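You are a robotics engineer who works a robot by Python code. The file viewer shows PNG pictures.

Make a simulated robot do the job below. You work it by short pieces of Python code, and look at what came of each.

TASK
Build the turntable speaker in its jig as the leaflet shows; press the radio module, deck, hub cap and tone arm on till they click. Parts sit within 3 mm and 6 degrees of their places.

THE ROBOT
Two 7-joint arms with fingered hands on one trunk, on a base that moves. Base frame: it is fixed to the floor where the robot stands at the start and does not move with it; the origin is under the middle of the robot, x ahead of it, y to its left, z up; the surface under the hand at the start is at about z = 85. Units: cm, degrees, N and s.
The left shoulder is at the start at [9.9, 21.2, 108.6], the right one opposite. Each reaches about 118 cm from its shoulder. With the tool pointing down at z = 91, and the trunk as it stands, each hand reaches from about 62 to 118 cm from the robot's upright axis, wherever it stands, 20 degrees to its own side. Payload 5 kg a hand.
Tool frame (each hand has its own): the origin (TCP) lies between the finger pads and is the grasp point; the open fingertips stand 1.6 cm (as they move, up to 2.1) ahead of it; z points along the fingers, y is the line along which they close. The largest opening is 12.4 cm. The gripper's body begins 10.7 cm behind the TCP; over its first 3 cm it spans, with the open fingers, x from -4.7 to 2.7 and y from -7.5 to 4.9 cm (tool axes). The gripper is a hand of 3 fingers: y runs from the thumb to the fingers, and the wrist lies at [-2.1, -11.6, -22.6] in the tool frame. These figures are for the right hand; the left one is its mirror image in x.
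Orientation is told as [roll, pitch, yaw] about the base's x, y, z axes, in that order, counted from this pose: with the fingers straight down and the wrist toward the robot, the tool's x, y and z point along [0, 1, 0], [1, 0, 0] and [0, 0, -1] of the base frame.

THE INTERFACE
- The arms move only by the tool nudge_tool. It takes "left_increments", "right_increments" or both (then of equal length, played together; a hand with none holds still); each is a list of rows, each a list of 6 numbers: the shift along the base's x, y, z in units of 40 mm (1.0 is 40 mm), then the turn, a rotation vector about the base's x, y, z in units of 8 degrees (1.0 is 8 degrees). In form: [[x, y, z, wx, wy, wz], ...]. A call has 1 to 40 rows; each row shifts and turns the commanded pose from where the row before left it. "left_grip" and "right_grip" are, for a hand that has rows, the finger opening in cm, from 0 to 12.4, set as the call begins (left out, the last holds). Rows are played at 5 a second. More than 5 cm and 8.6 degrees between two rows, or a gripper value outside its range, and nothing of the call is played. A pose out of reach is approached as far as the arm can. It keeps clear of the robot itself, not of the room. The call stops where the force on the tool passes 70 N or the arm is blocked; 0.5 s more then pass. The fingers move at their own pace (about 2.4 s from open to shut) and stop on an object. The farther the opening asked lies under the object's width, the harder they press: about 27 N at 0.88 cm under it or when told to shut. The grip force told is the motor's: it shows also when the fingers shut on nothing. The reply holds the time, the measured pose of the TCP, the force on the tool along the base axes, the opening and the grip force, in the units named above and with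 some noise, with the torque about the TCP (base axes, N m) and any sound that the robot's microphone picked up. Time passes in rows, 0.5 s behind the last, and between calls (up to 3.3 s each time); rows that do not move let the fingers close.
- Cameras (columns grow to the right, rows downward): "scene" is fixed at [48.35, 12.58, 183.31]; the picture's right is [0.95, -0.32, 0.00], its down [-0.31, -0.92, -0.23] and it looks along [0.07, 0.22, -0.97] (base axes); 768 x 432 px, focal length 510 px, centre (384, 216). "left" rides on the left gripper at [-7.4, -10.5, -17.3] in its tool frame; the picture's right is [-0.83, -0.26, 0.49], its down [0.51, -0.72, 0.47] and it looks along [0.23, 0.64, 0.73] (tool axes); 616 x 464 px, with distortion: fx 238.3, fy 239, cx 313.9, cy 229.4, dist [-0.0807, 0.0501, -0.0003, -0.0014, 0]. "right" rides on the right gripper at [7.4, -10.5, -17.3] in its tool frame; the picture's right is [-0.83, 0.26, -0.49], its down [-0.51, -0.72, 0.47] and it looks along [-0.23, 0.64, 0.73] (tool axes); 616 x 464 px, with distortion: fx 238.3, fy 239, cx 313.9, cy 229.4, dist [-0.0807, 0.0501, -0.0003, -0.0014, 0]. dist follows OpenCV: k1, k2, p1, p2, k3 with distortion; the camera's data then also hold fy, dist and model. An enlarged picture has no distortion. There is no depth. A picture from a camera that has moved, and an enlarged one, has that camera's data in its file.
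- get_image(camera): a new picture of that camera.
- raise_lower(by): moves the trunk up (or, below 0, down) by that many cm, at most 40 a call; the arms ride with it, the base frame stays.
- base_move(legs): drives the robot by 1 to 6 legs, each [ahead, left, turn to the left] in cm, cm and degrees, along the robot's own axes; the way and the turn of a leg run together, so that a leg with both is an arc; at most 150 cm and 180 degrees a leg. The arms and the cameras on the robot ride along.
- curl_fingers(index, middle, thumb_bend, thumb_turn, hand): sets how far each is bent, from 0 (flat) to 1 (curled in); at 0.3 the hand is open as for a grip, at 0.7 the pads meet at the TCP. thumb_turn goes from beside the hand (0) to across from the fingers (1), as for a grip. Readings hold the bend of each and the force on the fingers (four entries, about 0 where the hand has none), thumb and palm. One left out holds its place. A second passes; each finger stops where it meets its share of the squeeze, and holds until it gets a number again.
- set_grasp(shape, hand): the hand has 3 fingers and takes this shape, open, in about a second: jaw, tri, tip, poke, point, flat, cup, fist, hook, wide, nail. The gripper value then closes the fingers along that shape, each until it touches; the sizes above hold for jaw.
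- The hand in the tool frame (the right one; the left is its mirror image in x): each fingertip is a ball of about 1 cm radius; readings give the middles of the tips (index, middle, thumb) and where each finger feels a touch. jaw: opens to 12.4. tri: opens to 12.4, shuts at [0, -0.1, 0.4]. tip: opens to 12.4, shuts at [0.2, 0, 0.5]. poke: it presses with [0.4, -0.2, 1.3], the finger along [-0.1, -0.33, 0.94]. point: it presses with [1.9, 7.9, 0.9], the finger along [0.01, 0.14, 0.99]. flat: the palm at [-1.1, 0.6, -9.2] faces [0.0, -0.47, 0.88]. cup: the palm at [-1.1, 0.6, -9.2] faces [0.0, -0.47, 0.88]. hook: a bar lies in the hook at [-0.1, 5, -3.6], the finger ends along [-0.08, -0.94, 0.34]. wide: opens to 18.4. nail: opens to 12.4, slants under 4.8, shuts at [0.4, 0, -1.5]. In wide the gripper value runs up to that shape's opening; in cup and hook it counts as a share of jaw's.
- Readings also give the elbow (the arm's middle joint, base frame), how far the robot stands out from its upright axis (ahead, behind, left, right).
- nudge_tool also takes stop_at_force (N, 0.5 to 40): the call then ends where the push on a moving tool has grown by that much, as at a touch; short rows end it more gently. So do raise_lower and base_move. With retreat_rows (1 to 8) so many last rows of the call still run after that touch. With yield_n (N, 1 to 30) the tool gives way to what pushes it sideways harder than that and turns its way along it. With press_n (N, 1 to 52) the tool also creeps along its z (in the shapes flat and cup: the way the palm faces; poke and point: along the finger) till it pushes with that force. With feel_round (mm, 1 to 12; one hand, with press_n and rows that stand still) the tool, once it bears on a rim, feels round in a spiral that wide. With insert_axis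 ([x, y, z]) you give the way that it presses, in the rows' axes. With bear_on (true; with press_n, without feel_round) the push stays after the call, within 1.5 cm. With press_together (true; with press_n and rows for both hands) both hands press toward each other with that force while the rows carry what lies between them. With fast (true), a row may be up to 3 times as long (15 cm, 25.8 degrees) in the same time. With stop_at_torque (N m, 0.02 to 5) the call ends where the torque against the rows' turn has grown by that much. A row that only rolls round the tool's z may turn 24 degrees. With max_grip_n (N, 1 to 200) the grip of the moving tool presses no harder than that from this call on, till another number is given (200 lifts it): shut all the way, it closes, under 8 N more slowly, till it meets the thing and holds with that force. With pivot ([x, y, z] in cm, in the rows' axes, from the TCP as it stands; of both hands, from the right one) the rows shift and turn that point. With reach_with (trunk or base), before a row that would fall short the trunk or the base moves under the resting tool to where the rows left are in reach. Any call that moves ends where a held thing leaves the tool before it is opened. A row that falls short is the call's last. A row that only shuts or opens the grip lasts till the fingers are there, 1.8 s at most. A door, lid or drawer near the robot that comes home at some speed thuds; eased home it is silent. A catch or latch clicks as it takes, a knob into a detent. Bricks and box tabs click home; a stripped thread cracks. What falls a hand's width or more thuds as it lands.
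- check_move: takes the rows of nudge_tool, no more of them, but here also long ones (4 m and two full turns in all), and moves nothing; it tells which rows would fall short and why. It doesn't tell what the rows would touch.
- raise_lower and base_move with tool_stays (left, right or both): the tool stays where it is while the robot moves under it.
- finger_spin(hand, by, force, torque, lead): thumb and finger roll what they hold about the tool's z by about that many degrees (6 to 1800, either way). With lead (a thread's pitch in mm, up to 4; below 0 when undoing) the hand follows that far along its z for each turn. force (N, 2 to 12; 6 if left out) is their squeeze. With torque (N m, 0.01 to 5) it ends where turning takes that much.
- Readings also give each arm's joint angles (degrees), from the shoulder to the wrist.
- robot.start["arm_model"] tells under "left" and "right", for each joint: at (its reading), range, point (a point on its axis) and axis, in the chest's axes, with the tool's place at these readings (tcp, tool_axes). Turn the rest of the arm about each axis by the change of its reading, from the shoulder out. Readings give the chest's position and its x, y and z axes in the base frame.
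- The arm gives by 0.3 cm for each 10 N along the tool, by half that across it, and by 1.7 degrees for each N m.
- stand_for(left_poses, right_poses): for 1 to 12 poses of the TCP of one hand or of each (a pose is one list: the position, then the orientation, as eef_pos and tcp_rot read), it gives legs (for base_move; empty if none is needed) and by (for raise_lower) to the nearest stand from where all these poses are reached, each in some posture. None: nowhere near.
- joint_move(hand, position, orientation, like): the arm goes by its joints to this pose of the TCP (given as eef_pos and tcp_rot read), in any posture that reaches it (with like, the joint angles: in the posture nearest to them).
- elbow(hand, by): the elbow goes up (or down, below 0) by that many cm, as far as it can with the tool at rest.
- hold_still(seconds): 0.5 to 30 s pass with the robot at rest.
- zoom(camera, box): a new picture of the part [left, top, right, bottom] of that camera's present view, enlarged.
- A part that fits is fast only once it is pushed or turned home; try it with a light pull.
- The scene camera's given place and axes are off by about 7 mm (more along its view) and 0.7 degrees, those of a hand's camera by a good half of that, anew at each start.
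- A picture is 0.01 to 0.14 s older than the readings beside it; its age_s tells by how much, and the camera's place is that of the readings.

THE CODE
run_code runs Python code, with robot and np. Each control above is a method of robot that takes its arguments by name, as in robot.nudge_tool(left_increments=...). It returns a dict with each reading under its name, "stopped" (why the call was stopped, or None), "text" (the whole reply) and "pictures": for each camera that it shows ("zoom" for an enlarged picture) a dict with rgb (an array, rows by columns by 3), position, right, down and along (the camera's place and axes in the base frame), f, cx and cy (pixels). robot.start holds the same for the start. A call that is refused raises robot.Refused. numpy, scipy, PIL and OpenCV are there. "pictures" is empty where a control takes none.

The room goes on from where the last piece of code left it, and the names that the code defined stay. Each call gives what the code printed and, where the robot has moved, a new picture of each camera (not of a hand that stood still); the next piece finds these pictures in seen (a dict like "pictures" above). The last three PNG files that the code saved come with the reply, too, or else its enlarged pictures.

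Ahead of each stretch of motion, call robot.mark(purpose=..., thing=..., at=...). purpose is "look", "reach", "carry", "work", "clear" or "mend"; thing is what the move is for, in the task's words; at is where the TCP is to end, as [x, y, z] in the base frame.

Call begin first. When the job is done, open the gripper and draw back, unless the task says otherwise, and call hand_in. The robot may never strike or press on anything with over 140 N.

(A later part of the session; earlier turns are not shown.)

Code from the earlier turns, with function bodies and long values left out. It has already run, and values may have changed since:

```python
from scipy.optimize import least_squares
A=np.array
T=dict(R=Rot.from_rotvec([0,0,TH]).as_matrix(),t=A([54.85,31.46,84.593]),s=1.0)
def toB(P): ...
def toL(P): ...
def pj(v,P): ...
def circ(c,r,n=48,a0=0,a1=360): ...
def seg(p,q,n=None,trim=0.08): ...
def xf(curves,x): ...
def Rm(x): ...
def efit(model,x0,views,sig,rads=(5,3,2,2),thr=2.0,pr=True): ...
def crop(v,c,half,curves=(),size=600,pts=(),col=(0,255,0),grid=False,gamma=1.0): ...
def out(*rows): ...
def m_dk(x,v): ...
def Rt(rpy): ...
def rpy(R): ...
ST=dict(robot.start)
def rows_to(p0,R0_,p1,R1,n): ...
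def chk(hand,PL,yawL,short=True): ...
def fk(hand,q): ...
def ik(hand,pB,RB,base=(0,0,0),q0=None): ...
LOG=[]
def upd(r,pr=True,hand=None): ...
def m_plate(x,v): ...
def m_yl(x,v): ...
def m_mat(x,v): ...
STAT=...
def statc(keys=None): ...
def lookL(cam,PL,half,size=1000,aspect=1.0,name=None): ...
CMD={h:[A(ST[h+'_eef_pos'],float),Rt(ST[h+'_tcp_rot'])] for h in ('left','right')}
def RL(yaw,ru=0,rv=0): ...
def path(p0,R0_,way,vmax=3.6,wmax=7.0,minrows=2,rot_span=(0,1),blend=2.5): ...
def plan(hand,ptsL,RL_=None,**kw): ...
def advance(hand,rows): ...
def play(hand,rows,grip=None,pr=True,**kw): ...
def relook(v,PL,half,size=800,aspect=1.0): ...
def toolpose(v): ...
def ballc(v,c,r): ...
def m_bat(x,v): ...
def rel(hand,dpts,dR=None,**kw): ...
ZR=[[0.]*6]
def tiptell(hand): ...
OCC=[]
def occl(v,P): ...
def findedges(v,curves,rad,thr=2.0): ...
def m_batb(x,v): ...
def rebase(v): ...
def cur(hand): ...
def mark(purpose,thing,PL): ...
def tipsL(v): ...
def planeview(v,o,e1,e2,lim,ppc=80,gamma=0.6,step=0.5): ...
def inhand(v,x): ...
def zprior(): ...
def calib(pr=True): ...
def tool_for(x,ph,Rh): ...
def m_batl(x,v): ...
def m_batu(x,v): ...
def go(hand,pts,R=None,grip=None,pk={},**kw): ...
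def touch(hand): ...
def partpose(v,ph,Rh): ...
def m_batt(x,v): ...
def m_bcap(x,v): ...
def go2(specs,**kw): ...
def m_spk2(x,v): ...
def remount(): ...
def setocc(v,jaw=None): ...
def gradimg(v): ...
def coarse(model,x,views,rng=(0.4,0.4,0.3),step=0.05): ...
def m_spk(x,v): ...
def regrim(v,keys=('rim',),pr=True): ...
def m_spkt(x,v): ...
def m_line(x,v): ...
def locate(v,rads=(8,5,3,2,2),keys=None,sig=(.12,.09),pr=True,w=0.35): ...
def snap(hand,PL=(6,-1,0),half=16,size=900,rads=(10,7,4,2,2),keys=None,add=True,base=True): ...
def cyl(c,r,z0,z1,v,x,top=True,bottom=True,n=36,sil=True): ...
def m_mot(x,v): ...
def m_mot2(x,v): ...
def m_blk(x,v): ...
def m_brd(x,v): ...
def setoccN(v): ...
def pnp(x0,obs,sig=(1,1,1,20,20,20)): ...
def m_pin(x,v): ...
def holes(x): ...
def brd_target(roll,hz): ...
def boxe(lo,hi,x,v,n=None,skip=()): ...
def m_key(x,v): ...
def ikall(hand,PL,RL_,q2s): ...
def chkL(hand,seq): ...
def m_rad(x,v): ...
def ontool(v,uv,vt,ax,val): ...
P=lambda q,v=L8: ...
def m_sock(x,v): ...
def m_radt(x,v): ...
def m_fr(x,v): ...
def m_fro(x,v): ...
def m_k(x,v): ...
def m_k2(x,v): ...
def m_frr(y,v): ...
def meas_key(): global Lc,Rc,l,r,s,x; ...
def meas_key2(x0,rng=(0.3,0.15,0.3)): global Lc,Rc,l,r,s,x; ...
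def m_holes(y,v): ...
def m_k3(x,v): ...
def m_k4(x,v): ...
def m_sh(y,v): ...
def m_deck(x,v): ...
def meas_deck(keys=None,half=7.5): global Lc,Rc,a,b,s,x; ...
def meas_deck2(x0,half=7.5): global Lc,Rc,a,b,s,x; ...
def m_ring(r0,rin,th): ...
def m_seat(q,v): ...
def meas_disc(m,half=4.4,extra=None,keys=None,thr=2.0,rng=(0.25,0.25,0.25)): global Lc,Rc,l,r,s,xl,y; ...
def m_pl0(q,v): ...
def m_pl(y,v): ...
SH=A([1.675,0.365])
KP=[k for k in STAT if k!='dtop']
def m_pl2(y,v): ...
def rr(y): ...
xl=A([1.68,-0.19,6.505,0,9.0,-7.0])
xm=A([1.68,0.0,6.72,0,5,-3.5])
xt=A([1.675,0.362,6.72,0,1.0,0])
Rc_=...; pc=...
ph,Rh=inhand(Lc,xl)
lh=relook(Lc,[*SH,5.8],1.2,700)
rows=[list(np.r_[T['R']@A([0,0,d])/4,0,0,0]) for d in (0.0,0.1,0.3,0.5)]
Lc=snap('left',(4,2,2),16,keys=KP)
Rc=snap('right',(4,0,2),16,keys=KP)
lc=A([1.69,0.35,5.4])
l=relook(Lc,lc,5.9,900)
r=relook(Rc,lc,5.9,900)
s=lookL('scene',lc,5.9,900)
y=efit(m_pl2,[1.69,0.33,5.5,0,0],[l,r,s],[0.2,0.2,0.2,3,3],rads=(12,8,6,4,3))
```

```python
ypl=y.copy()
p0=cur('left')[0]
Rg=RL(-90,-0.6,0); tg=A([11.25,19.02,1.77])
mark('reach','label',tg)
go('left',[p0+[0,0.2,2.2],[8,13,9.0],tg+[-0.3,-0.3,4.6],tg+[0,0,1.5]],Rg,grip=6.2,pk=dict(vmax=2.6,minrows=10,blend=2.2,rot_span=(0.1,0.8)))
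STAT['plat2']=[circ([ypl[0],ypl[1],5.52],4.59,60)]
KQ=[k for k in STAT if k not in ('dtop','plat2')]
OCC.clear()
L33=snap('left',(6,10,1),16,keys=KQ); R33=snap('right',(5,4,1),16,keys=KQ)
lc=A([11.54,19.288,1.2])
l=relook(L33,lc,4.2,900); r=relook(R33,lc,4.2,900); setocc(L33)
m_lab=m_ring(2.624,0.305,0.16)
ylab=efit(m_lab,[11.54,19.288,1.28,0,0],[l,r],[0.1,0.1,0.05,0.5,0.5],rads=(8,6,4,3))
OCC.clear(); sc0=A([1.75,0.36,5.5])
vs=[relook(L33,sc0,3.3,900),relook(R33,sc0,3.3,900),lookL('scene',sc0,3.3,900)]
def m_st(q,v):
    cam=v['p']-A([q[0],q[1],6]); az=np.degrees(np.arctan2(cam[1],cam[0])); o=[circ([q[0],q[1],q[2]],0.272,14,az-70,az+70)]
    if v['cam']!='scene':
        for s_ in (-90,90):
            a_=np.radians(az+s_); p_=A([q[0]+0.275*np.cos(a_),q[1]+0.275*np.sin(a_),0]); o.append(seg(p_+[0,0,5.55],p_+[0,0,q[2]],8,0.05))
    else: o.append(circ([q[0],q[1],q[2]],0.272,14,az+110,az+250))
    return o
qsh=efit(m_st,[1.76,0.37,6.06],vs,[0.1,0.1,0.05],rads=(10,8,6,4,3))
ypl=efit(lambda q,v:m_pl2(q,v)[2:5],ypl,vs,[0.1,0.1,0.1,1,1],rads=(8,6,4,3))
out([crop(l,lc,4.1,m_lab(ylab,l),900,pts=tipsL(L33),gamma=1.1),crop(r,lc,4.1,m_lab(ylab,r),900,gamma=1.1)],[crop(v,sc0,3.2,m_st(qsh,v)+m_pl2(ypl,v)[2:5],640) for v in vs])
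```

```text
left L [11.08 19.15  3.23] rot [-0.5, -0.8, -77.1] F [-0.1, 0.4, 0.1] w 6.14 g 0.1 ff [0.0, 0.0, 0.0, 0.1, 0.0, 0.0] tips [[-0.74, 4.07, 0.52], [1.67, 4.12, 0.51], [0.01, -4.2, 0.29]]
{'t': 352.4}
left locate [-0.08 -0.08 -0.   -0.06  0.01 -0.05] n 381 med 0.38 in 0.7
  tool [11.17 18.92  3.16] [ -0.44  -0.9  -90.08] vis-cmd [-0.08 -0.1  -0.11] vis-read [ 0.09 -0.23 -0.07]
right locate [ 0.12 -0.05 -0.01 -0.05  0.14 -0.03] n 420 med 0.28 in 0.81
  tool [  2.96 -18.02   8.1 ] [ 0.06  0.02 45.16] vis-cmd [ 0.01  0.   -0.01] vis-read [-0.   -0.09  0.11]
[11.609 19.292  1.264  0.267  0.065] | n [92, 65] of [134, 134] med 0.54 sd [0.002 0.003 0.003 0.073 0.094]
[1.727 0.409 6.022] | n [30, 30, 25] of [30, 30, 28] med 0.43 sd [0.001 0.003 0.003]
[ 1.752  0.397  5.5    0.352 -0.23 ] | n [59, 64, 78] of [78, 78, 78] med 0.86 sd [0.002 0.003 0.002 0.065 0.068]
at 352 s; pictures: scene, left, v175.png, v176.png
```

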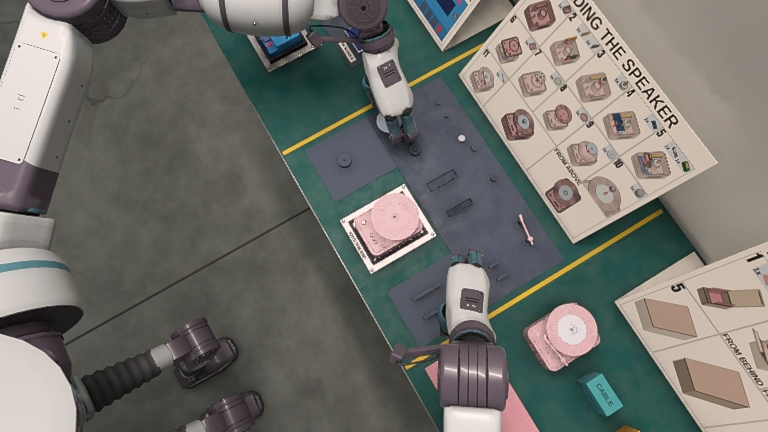

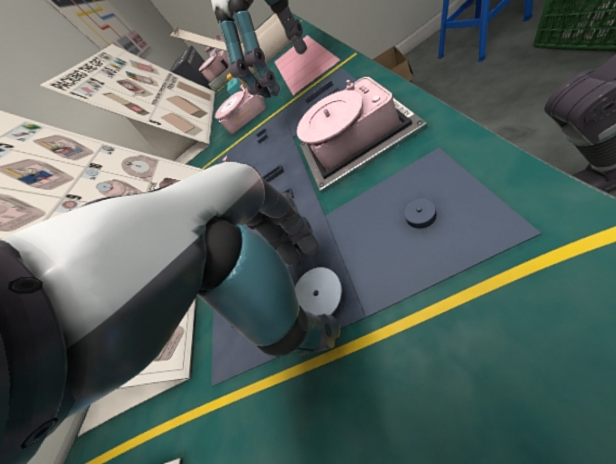

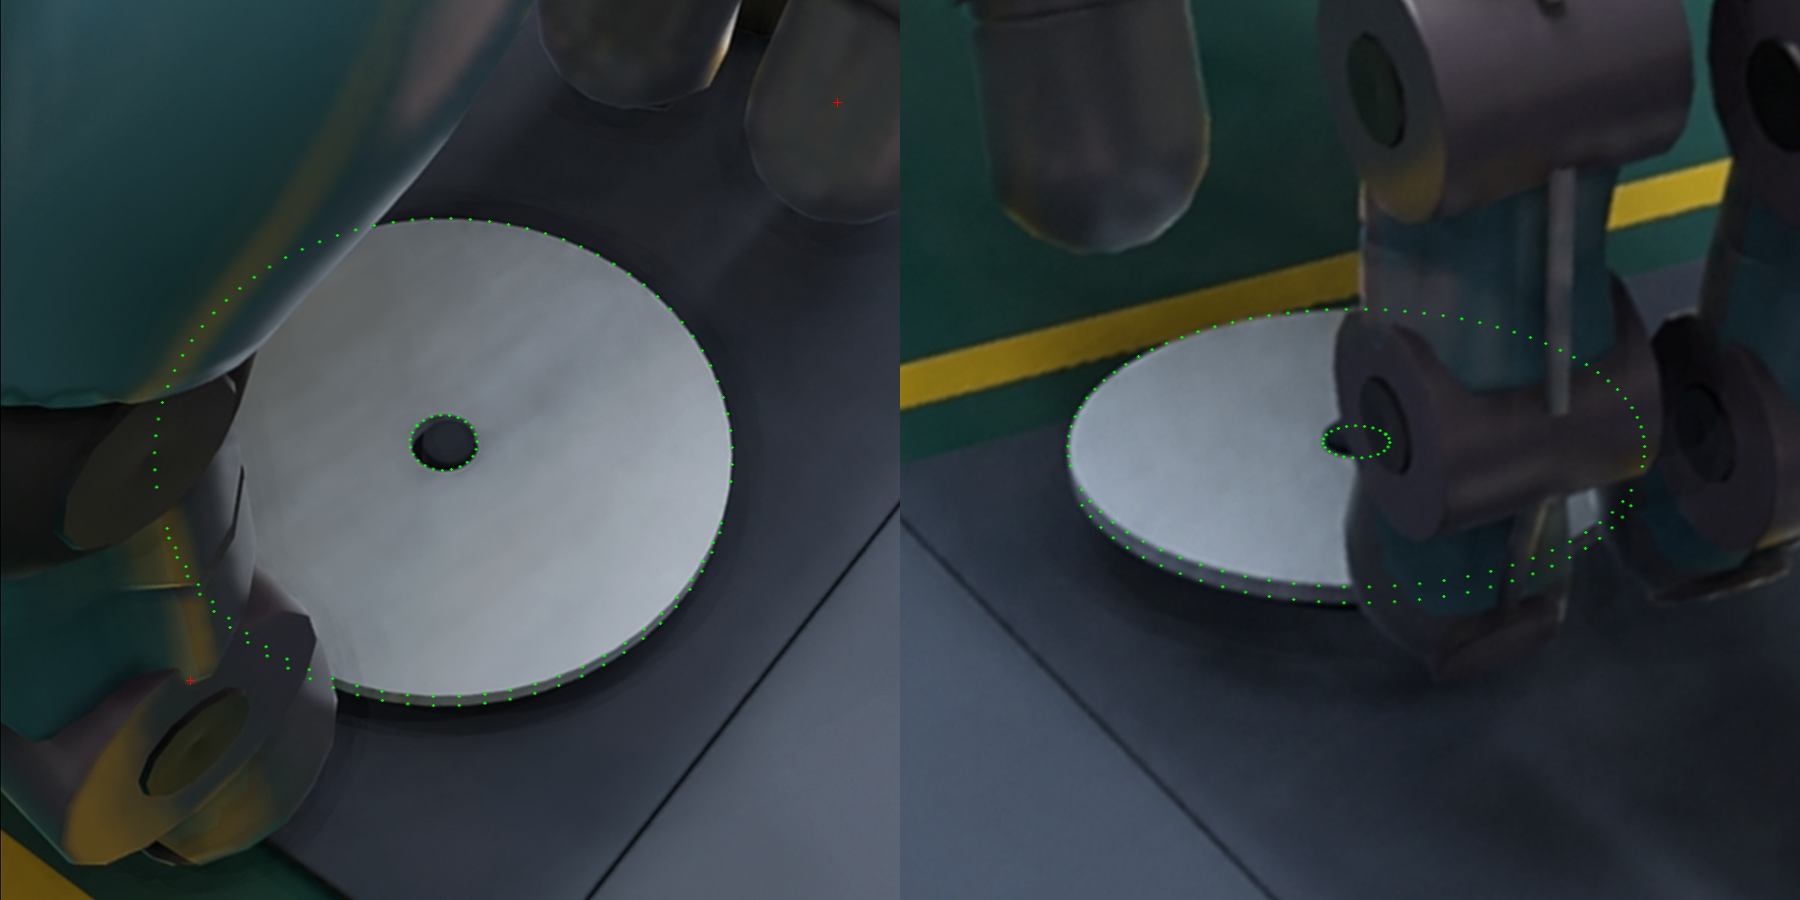

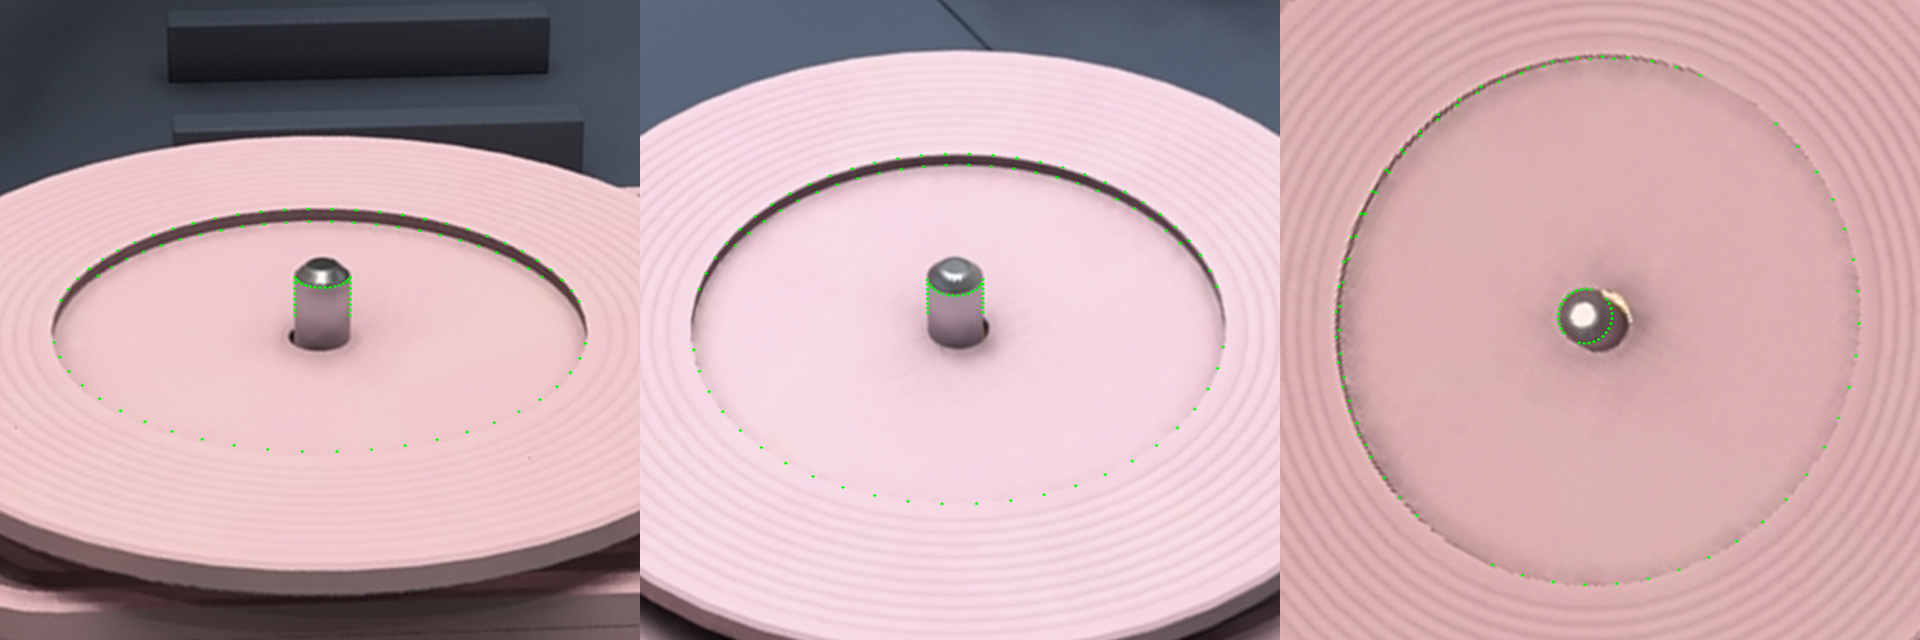

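```python
STAT.pop('label',None); KQ=[k for k in STAT if k not in ('dtop','plat2')]
STAT['plat2']=[circ([ypl[0],ypl[1],5.47],4.59,60)]
Rg=RL(-90,-0.3,0); tg=A([11.25,19.01,1.74])
mark('reach','label',tg)
go('left',[tg+[0,0,0.8],tg],Rg,pk=dict(vmax=0.5,minrows=4,blend=0.3,rot_span=(0,0.5)),stop_at_force=2); touch('left')
OCC.clear()
L34=snap('left',(6,10,1),16,keys=KQ); print([t.round(2) for t in tipsL(L34)])
l=relook(L34,lc,4.6,900)
out([crop(l,lc,4.5,m_lab(ylab,l),900,pts=tipsL(L34),gamma=0.8)])
```

```text
left L [11.34 19.1   1.85] rot [-0.1, -0.3, -76.9] F [-0.9, -0.4, -0.5] w 6.14 g 0.0 ff [0.0, 0.1, 0.0, 0.0, 0.1, 0.1] tips [[-0.74, 4.07, 0.52], [1.67, 4.12, 0.51], [0.01, -4.2, 0.29]]
{'t': 353.6}
touch None
left locate [-0.08 -0.06 -0.17  0.05 -0.07 -0.09] n 334 med 0.38 in 0.71
  tool [11.27 18.93  1.74] [ -0.15  -0.48 -90.04] vis-cmd [ 0.02 -0.08  0.  ] vis-read [-0.08 -0.17 -0.11]
[array([10.52, 14.86,  1.26]), array([12.93, 14.8 ,  1.26]), array([11.28, 23.13,  1.42])]
at 354 s; pictures: scene, left, v177.png
```

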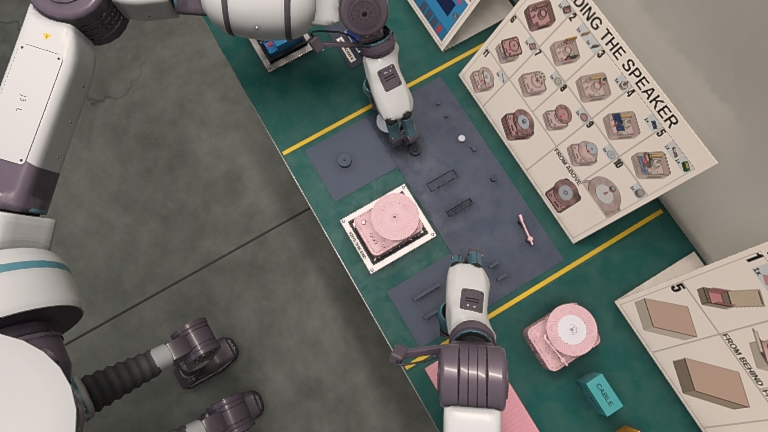

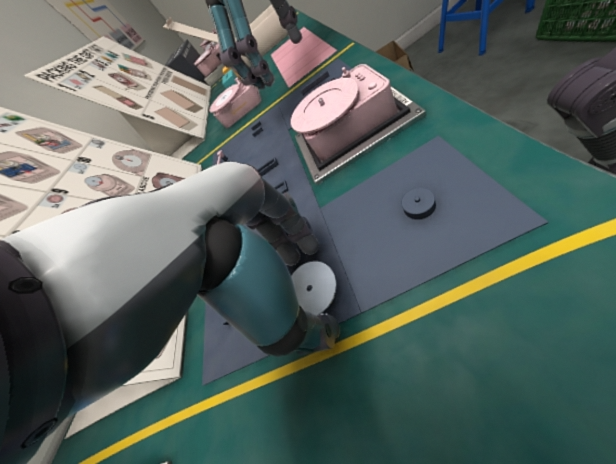

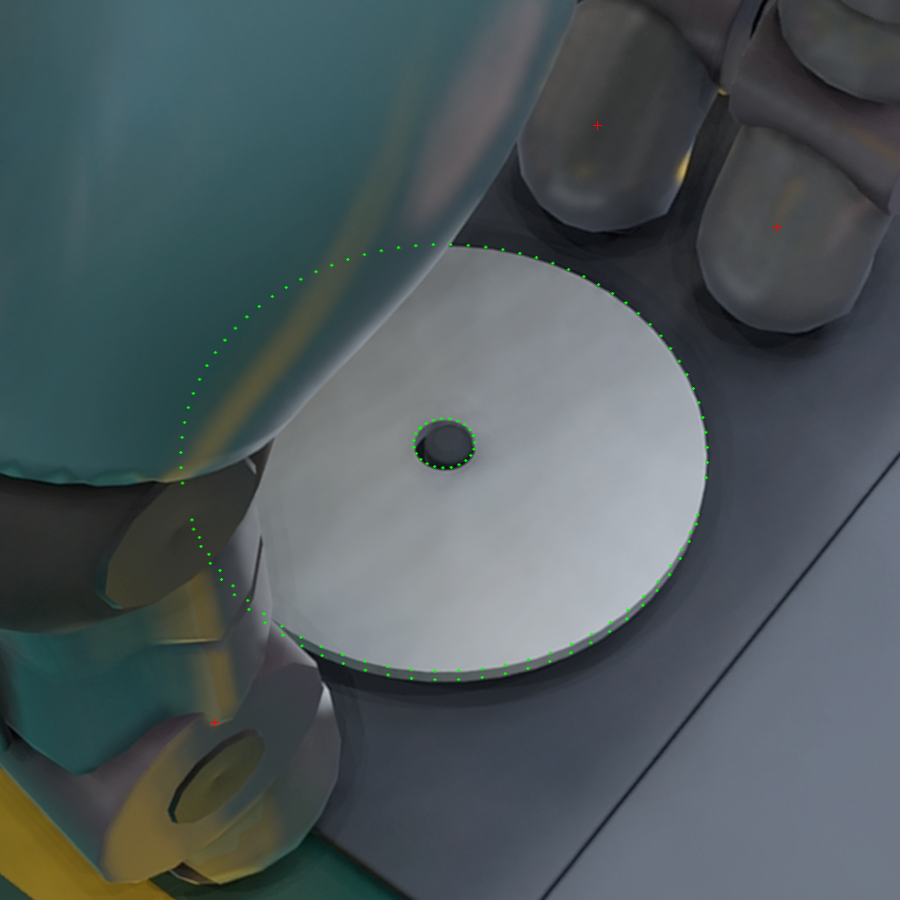

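```python
print(cur('left'), cur('right'))
print(CMD)
```

```text
(array([11.267, 18.93 ,  1.741]), array([[ 1.   , -0.001, -0.003],
       [-0.001, -1.   , -0.008],
       [-0.003,  0.008, -1.   ]])) (array([  2.957, -18.021,   8.096]), array([[-0.709,  0.705, -0.001],
       [ 0.705,  0.709,  0.001],
       [ 0.001, -0.   , -1.   ]]))
{'left': [array([61.363, 52.299, 86.864]), array([[ 0.974,  0.224, -0.001],
       [ 0.224, -0.974, -0.008],
       [-0.003,  0.007, -1.   ]])], 'right': [array([61.586, 14.761, 93.126]), array([[-0.85 ,  0.527, -0.001],
       [ 0.527,  0.85 ,  0.001],
       [ 0.002,  0.   , -1.   ]])]}
at 354 s; pictures: none, as the robot has not moved
```

```python
OCC.clear()
print(ylab, L34['tp'], [t.round(2) for t in tipsL(L34)])
v=relook(L34,[ylab[0],ylab[1],1.0],5.5,900); s=lookL('scene',[ylab[0],ylab[1],1.0],5.5,900)
yy=A([ylab[0],ylab[1],1.264,0,0])
out([crop(v,[ylab[0],ylab[1],1.0],5.4,m_lab(yy,v),900,pts=tipsL(L34)),crop(s,[ylab[0],ylab[1],1.0],5.4,m_lab(yy,s),900,pts=tipsL(L34))])
```

```text
[11.609 19.292  1.264  0.267  0.065] [11.267 18.93   1.741] [array([10.52, 14.86,  1.26]), array([12.93, 14.8 ,  1.26]), array([11.28, 23.13,  1.42])]
at 354 s; pictures: v178.png
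```

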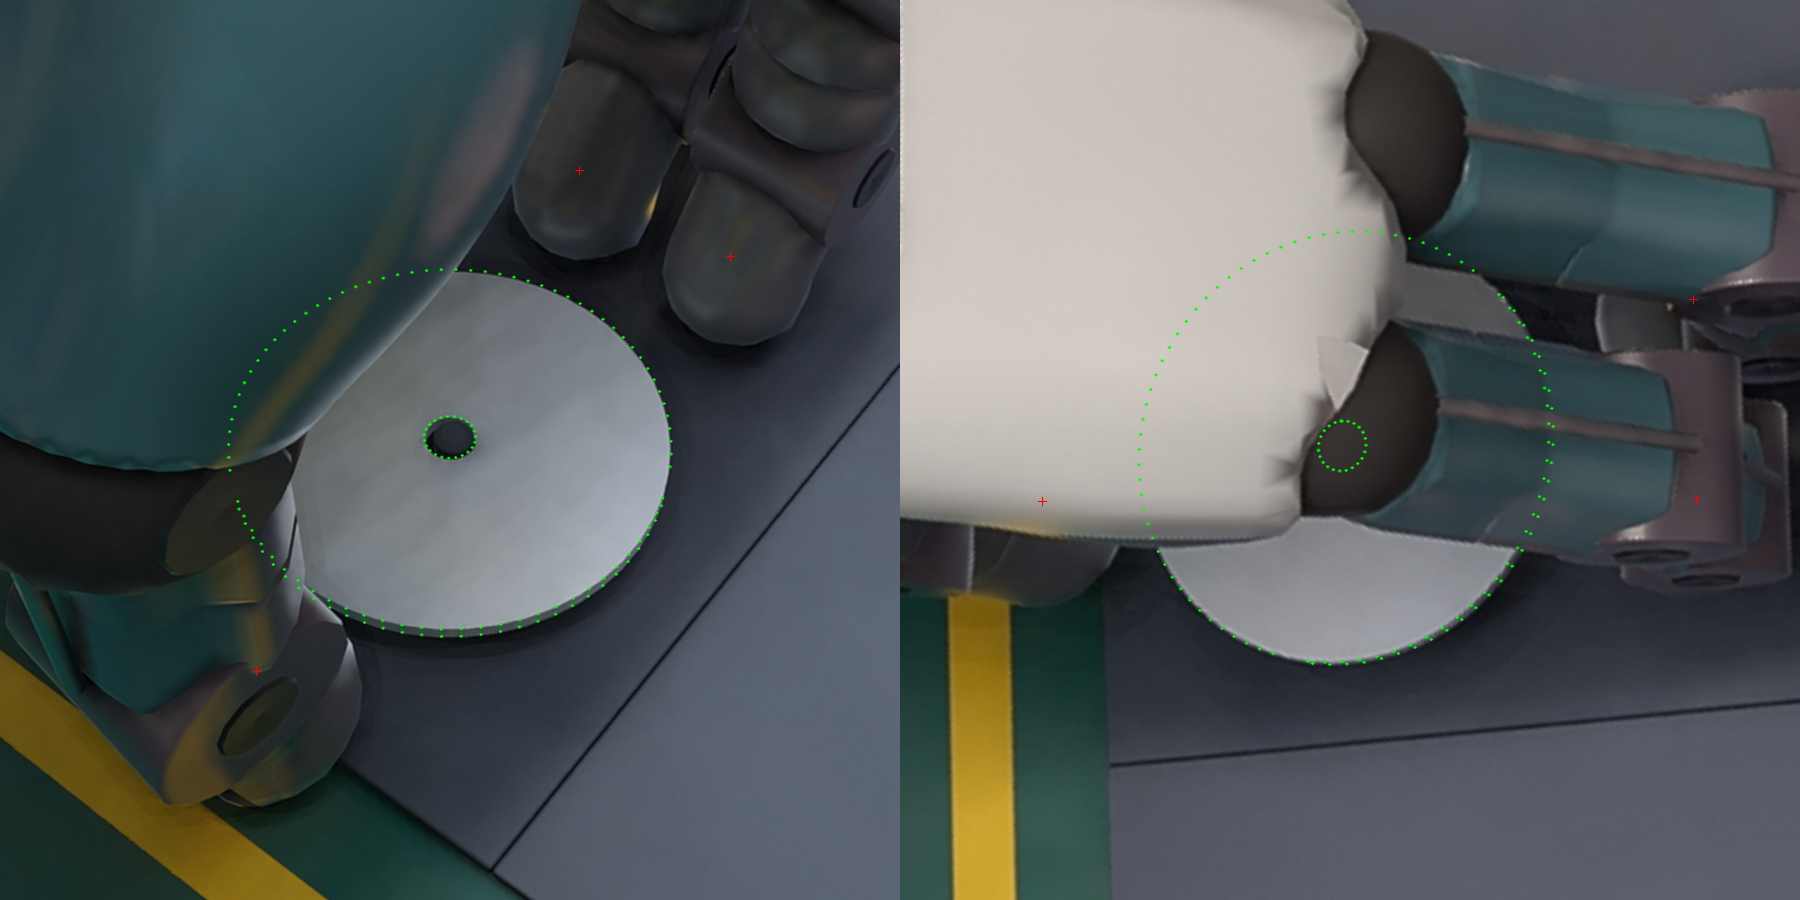

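```python
for i in range(len(LOG)-34,len(LOG)):
    r=LOG[i]
    print(i, round(r.get('t',r.get('time',0)),1) if isinstance(r.get('t',r.get('time',0)),(int,float)) else '', np.round(toL(A(r['left_eef_pos'])),2) if 'left_eef_pos' in r else None, r.get('left_opening'), r.get('left_grip_force'), r.get('left_fingertips'), r.get('left_touch'))
print(LOG[-1].keys())
print(ph,Rh)
```

```text
92 217.8 [-3.78  2.99  6.37] None None [[-0.6, 1.4, -1.41], [1.16, -0.38, -5.69], [-0.33, -1.38, -1.69]] None
93 222.3 [ 9.09 17.    9.02] None None [[-0.12, 7.09, 0.26], [1.16, -0.38, -5.69], [-0.01, -7.16, 0.18]] None
94 223.2 [ 9.05 16.98  9.03] None None [[-0.12, 7.09, 0.26], [1.16, -0.38, -5.69], [-0.01, -7.16, 0.18]] None
95 260.5 [ 9.05 16.98  9.03] None None [[-0.12, 7.09, 0.26], [1.16, -0.38, -5.69], [-0.01, -7.16, 0.18]] None
96 282.3 [ 9.05 16.98  9.03] None None [[-0.12, 7.09, 0.26], [1.16, -0.38, -5.69], [-0.01, -7.16, 0.18]] None
97 283.3 [ 9.05 16.98  9.03] None None [[-0.75, 7.05, 0.35], [1.49, 6.66, 0.5], [-0.01, -7.16, 0.18]] None
98 306.1 [ 9.06 17.    9.01] None None [[-0.75, 4.09, 0.54], [1.56, 4.22, 0.53], [-0.03, -4.3, 0.27]] None
99 309.2 [ 9.05 16.97  9.04] None None [[-0.84, 4.05, 0.53], [1.52, 3.99, 0.51], [-0.1, -4.14, 0.35]] None
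100 310.4 [ 9.05 16.99  9.02] None None [[-0.84, 4.05, 0.53], [1.52, 3.99, 0.51], [-0.1, -4.14, 0.35]] None
101 311.3 [ 9.05 16.99  9.03] None None [[-0.84, 4.05, 0.53], [1.52, 3.99, 0.51], [-0.1, -4.14, 0.35]] None
102 313.4 [ 9.04 16.99  9.04] None None [[-0.84, 4.05, 0.53], [1.52, 3.99, 0.51], [-0.1, -4.14, 0.35]] None
103 315.4 [ 8.97 16.85  9.01] None None [[-0.84, 4.05, 0.53], [1.52, 3.99, 0.51], [-0.1, -4.14, 0.35]] None
104 316.9 [ 9.08 16.96  8.96] None None [[-0.84, 4.05, 0.53], [1.52, 3.99, 0.51], [-0.1, -4.14, 0.35]] None
105 318.2 [ 9.07 16.96  8.95] None None [[-0.84, 4.05, 0.53], [1.52, 3.99, 0.51], [-0.1, -4.14, 0.35]] None
106 321.3 [12.84 11.28  3.58] None None [[-0.84, 4.05, 0.53], [1.52, 3.99, 0.51], [-0.1, -4.14, 0.35]] None
107 322.5 [12.88 11.46  1.67] None None [[-0.84, 4.05, 0.53], [1.52, 3.99, 0.51], [-0.1, -4.14, 0.35]] None
108 323.3 [12.85 11.37  1.73] None None [[-0.84, 4.05, 0.53], [1.52, 3.99, 0.51], [0.13, -4.11, 0.4]] [None, None, [-0.4, -4.78, 1.53]]
109 325.4 [12.82 11.32  1.75] None None [[-0.83, 2.77, 0.51], [1.56, 2.91, 0.54], [0.01, -3.36, 0.24]] [[-0.57, 2.09, 0.57], [1.42, 2.11, 0.67], [0.03, -2.98, 0.69]]
110 326.7 [12.74 11.3   2.91] None None [[-0.83, 2.77, 0.51], [1.56, 2.91, 0.54], [0.01, -3.36, 0.24]] [[-0.62, 2.08, 0.58], [1.38, 2.19, 0.57], [0.27, -2.46, 0.53]]
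111 329.9 [1.47 0.28 7.21] None None [[-0.83, 2.77, 0.51], [1.56, 2.91, 0.54], [0.1, -3.39, 0.3]] [[-0.61, 2.15, 0.63], [1.37, 2.12, 0.53], [0.34, -2.52, 0.56]]
112 330.9 [1.46 0.34 6.92] None None [[-0.83, 2.77, 0.51], [1.47, 2.91, 0.52], [0.01, -3.48, 0.53]] [[-0.61, 2.12, 0.66], [1.34, 2.08, 0.74], [0.29, -2.64, 0.64]]
113 331.9 [1.3  0.25 6.7 ] None None [[-0.83, 2.77, 0.51], [1.47, 2.91, 0.52], [-0.06, -3.45, 0.42]] [[-0.65, 2.07, 0.71], [1.31, 2.09, 0.69], [0.18, -2.62, 0.52]]
114 333.3 [1.31 0.25 6.71] None None [[-0.79, 3.65, 0.46], [1.43, 3.62, 0.42], [0.01, -3.73, 0.43]] None
115 335.9 [-0.94 16.51  3.41] None None [[-0.92, 6.01, 0.51], [1.53, 6.04, 0.51], [0.04, -6.07, 0.41]] None
116 337.1 [-0.94 16.54  1.86] None None [[-0.92, 6.01, 0.51], [1.53, 6.04, 0.51], [0.04, -6.07, 0.41]] None
117 339.3 [-0.93 16.55  1.87] None None [[-0.86, 4.99, 0.42], [1.47, 4.96, 0.54], [-0.01, -5.5, 0.34]] [[-0.84, 4.2, 0.6], [1.38, 4.18, 0.58], [0.1, -4.7, 0.4]]
118 340.6 [-1.06 16.5   2.73] None None [[-0.86, 4.99, 0.42], [1.47, 4.96, 0.54], [-0.01, -5.5, 0.34]] [[-0.8, 4.19, 0.7], [1.45, 4.2, 0.59], [0.08, -4.76, 0.34]]
119 343.8 [1.21 0.23 7.28] None None [[-0.8, 4.31, 0.5], [1.65, 4.98, 0.47], [-0.09, -4.86, 0.38]] [None, [0.95, 4.9, 1.59], [0.09, -3.97, 0.45]]
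120 344.9 [1.22 0.83 7.61] None None [[-0.73, 3.82, 0.5], [1.65, 4.98, 0.47], [-0.04, -4.83, 0.38]] [None, [1.13, 4.84, 1.64], [0.04, -4.07, 0.42]]
121 346.5 [1.38 0.85 6.37] None None [[-0.73, 3.82, 0.5], [1.65, 4.98, 0.47], [-0.04, -4.83, 0.38]] [[-0.22, 4.04, 1.54], [1.07, 4.83, 1.6], [0.1, -4.09, 0.34]]
122 347.3 [1.36 1.13 6.28] None None [[-0.73, 3.82, 0.5], [1.65, 4.98, 0.47], [-0.04, -4.83, 0.38]] [None, [1.05, 4.91, 1.61], [0.11, -4.01, 0.39]]
123 349.4 [1.11 1.07 7.14] None None [[-0.77, 5.93, 0.58], [1.62, 5.98, 0.56], [0.06, -6.1, 0.28]] None
124 352.4 [11.08 19.15  3.23] None None [[-0.74, 4.07, 0.52], [1.67, 4.12, 0.51], [0.01, -4.2, 0.29]] None
125 353.6 [11.34 19.1   1.85] None None [[-0.74, 4.07, 0.52], [1.67, 4.12, 0.51], [0.01, -4.2, 0.29]] None
dict_keys(['stopped', 'text', 't', 'left_eef_pos', 'left_tcp_rot', 'left_wrist_force', 'left_ft_torque', 'left_width', 'left_grasp_force', 'left_shape', 'left_bend', 'left_finger forces', 'left_fingertips', 'left_joint angles', 'left_elbow', 'right_eef_pos', 'right_tcp_rot', 'right_wrist_force', 'right_ft_torque', 'right_width', 'right_grasp_force', 'right_shape', 'right_bend', 'right_finger forces', 'right_fingertips', 'right_joint angles', 'right_elbow', "left joints allow a turn about the tool's z of", 'trunk travel left (down, up)', 'robot x, y, heading', 'stands out', 'chest position', 'chest axes'])
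[0.409 0.426 0.954] [[ 0.99  -0.006 -0.138]
 [ 0.019 -0.984  0.179]
 [-0.137 -0.18  -0.974]]
at 354 s; pictures: none, as the robot has not moved
```

```python
rows=rel('left',[(0,0.09,0)],minrows=2)+ZR*3
r=play('left',rows,grip=0,max_grip_n=5); touch('left'); print(ST['left_fingertips'])
mark('carry','white label',(1.45,0.15,7.3))
r=play('left',rel('left',[(0,0,1.2)],minrows=3)); touch('left'); print(ST['left_fingertips'])
OCC.clear(); L35=snap('left',(10,12,0),16,keys=KQ)
tp=L35['tp']; x0=tp+L35['tR']@A([0.3,-0.27,0.48]); print(x0)
l=relook(L35,x0,4.5,900); s=lookL('scene',x0,4.5,900); setocc(L35)
y0=coarse(m_lab,[*x0,0,0],[l],(0.2,0.2,0.2),0.04)
y=efit(m_lab,y0,[l],[0.2,0.2,0.2,4,4],rads=(10,8,6,4,3)); xl=A([*y[:3],0,y[3],y[4]]); ph,Rh=inhand(L35,xl); print(ph,Rh)
out([crop(l,x0,4.4,m_lab(y,l),900),crop(s,x0,4.4,m_lab(y,s),900)])
```

```text
left L [11.33 19.1   1.9 ] rot [-0.1, -0.3, -76.9] F [0.0, -0.3, 0.7] w 4.45 g 5.2 ff [2.0, 2.2, 0.1, 0.0, 4.4, 0.0] tips [[-0.77, 2.95, 0.49], [1.61, 3.01, 0.46], [-0.14, -3.54, 0.29]]
{'t': 355.4}
touch [[-0.43, 2.23, 0.54], [1.39, 2.19, 0.5], [0.14, -2.66, 0.61]]
[[-0.77, 2.95, 0.49], [1.61, 3.01, 0.46], [-0.14, -3.54, 0.29]]
left L [11.14 19.2   2.67] rot [-0.3, -0.4, -77.0] F [-0.1, -1.0, -0.1] w 3.17 g 4.1 ff [0.1, 0.0, 0.1, 0.0, 0.0, 0.0] tips [[-0.8, 2.33, 0.53], [1.57, 2.26, 0.38], [-0.14, -2.64, 0.36]]
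{'stopped': 'stopped in row 3 (left hand): the held thing left the tool; the commanded pose is now the measured one', 't': 356.6, 'stopped in row 3 (left hand)': 'the held thing left the tool; the commanded pose is now the measured one'}
touch None
[[-0.8, 2.33, 0.53], [1.57, 2.26, 0.38], [-0.14, -2.64, 0.36]]
left locate [-0.11 -0.13 -0.04  0.04 -0.05 -0.08] n 361 med 0.37 in 0.72
  tool [11.3  18.96  2.76] [ -0.12  -0.45 -90.06] vis-cmd [ 0.17 -0.24  0.08] vis-read [ 0.17 -0.24  0.08]
[11.604 19.224  2.277]
[11.78  19.358  2.586  1.623 -4.424] | n [22] of [134] med 0.74 sd [0.026 0.043 0.071 0.546 1.061]
[ 0.476 -0.402  0.17 ] [[ 0.997 -0.002 -0.079]
 [ 0.001 -0.999  0.036]
 [-0.079 -0.036 -0.996]]
at 358 s; pictures: scene, left, v179.png
```

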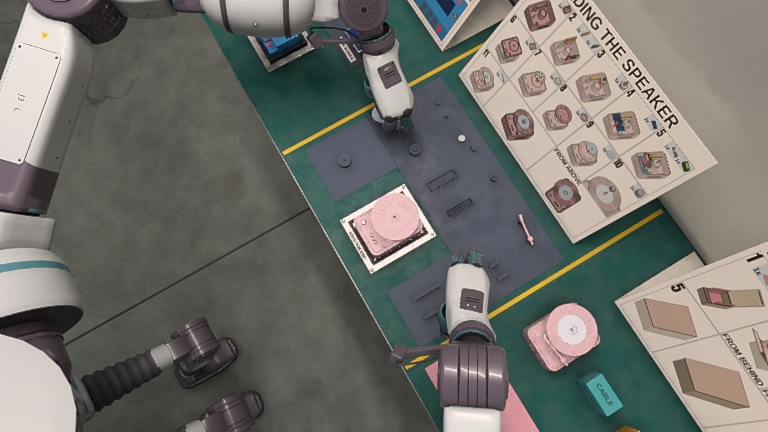

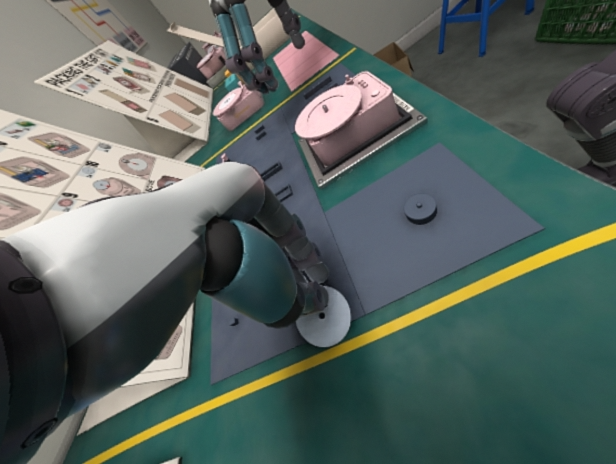

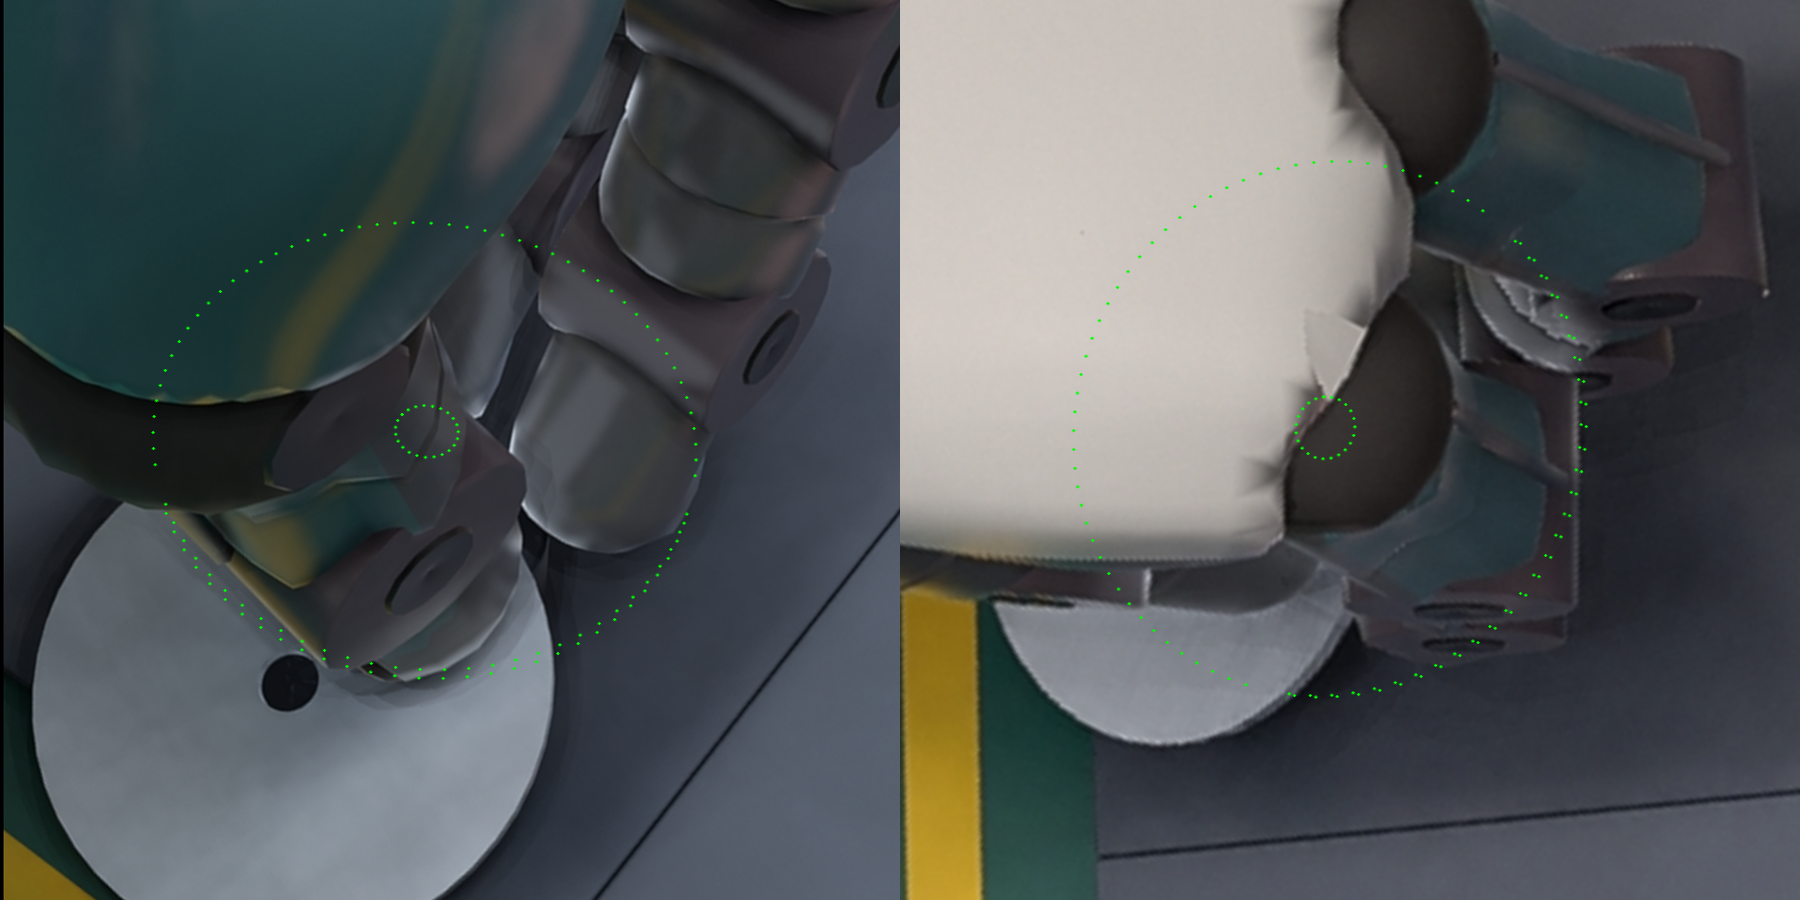

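```python
c=A([10.9,21.3,1.0])
l=relook(L35,c,4.5,900); s=lookL('scene',c,4.5,900); setocc(L35)
Rq=snap('right',(8,10,0),16,keys=KQ); setocc(L35)
r=relook(Rq,c,5,900)
out([crop(l,c,4.4,[],900),crop(s,c,4.4,[],900)],[crop(r,c,4.9,[],900,gamma=0.8)])
VV=[crop(l,c,4.4,[],900),crop(s,c,4.4,[],900),crop(r,c,4.9,[],900)]
```

```text
right locate [ 0.13 -0.05 -0.02 -0.04  0.13 -0.02] n 327 med 0.3 in 0.83
  tool [  2.95 -18.03   8.09] [ 0.05 -0.01 45.17] vis-cmd [-0. -0. -0.] vis-read [-0.02 -0.08  0.12]
at 358 s; pictures: v180.png, v181.png
```

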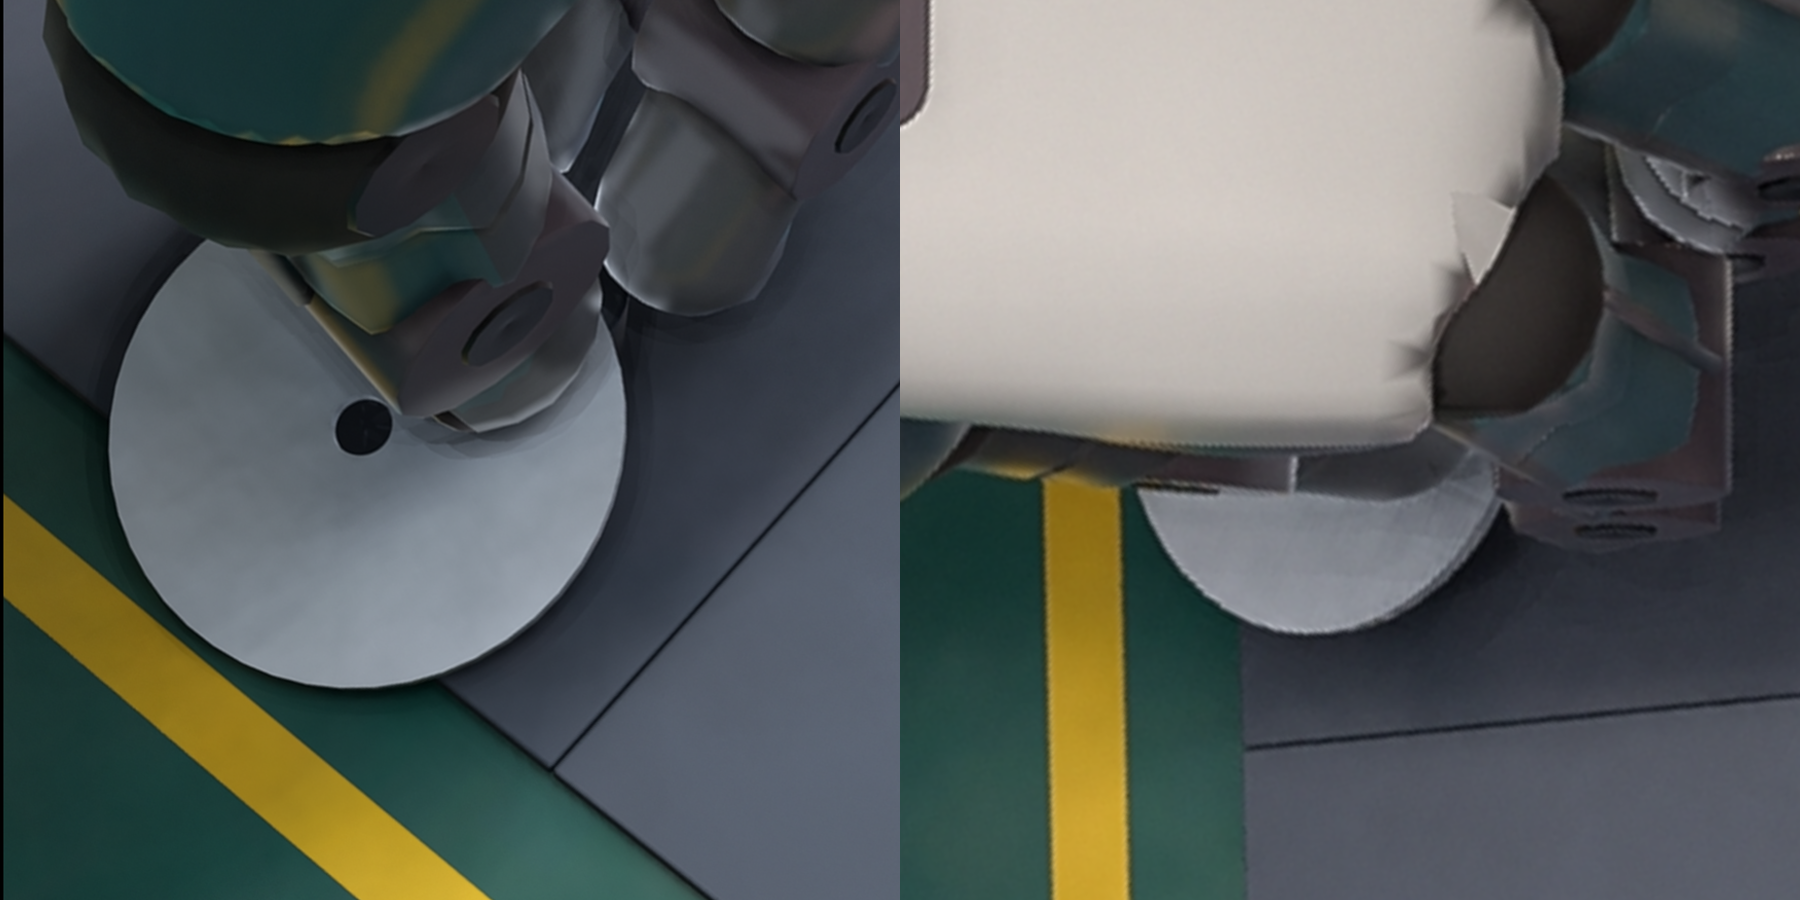

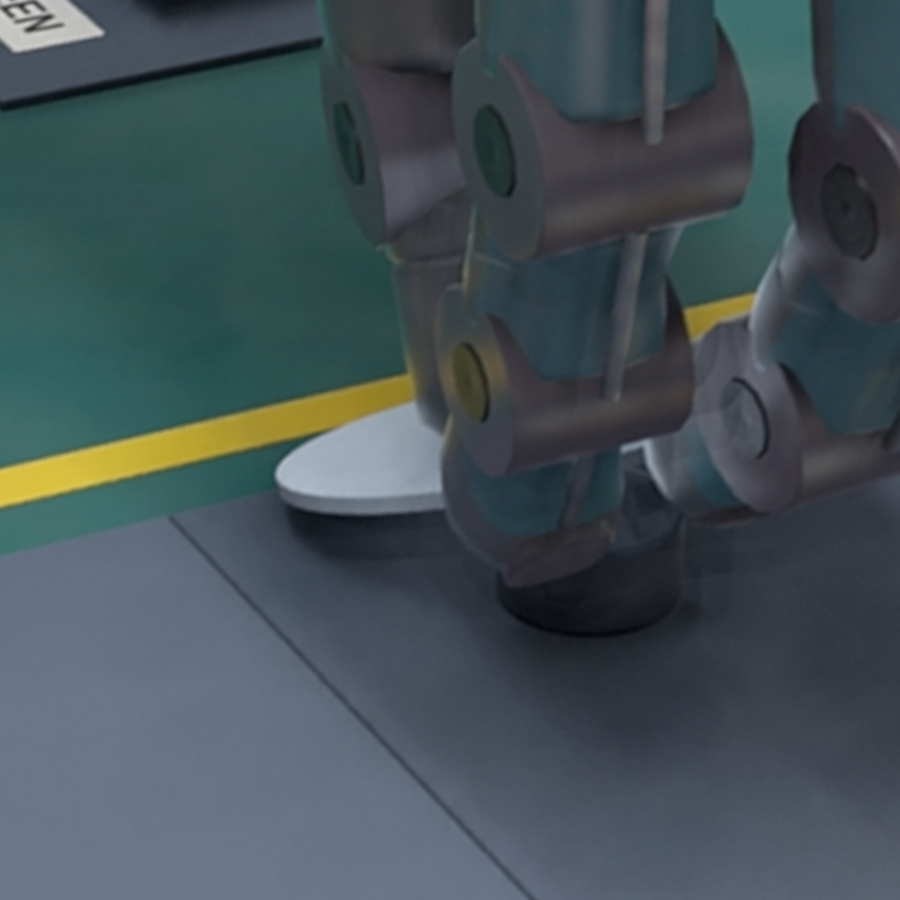

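```python
lv,sv,rv_=VV
obs=[(lv,p) for p in [(203,240),(150,305),(115,395),(110,470),(135,565),(190,635),(270,678),(350,688),(440,675),(520,630),(590,545),(625,440),(615,350)]]
obs+=[(sv,(p[0]-900,p[1])) for p in [(1138,490),(1175,560),(1240,615),(1310,632),(1380,617),(1440,575),(1490,495)]]
obs+=[(rv_,p) for p in [(412,403),(350,422),(300,446),(277,473),(300,494),(360,499),(435,491)]]
def res(y):
    C=xf([circ([0,0,0],2.624,720)],[y[0],y[1],y[2],0,y[3],y[4]])[0]; o=[]
    for v,p in obs:
        q=pj(v,C); d=np.linalg.norm(q-A(p),axis=1); i=d.argmin(); t=q[(i+1)%720]-q[i-1]; t/=np.linalg.norm(t); o.append((A(p)-q[i])@A([-t[1],t[0]]))
    o+=list(pj(lv,A(y[:3]))-A([363,427])); return A(o)
sol=least_squares(res,[10.9,21.3,0.8,-12,-5],diff_step=1e-3); print(sol.x,np.round(sol.fun,1))
OCC.clear(); setocc(L35)
y=efit(m_lab,sol.x,[l,s],[0.1,0.1,0.1,2,2],rads=(5,4,3))
ylab2=y.copy(); Rl=Rm([*y[:3],0,y[3],y[4]]); n=Rl[:,2]; print('normal',n,'tilt',np.degrees(np.arccos(n[2])),'dir',np.degrees(np.arctan2(n[1],n[0])))
C=xf([circ([0,0,-0.16],2.624,360)],[y[0],y[1],y[2],0,y[3],y[4]])[0]; print('low',C[C[:,2].argmin()],'high',C[C[:,2].argmax()])
stand=[circ([11.55,19.28,0],1.0,40),circ([11.55,19.28,1.1],1.0,40)]
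out([crop(l,c,4.4,m_lab(y,l),900),crop(s,c,4.4,m_lab(y,s),900)],[crop(r,c,4.9,m_lab(y,r)+stand,900,gamma=0.7)])
```

```text
[ 11.792  21.62    0.888 -18.818  -2.478] [ 1.4 -1.2 -2.7 -2.   1.5  3.   1.2 -2.1  0.2 -0.5 -2.   0.9 -0.6 -0.7 -1.6 -1.9 -0.7  1.2  2.  -3.3  1.   2.   1.4 -1.5  1.7  1.5 -1.7 -2.2 -1.3]
[ 11.791  21.596   0.879 -17.852  -1.826] | n [73, 40] of [134, 134] med 0.65 sd [0.003 0.003 0.011 0.173 0.276]
normal [-0.031  0.307  0.951] tilt 17.94498071771821 dir 95.83932313767211
low [11.523 24.028 -0.082] high [12.047 19.063  1.535]
at 358 s; pictures: v182.png, v183.png
```

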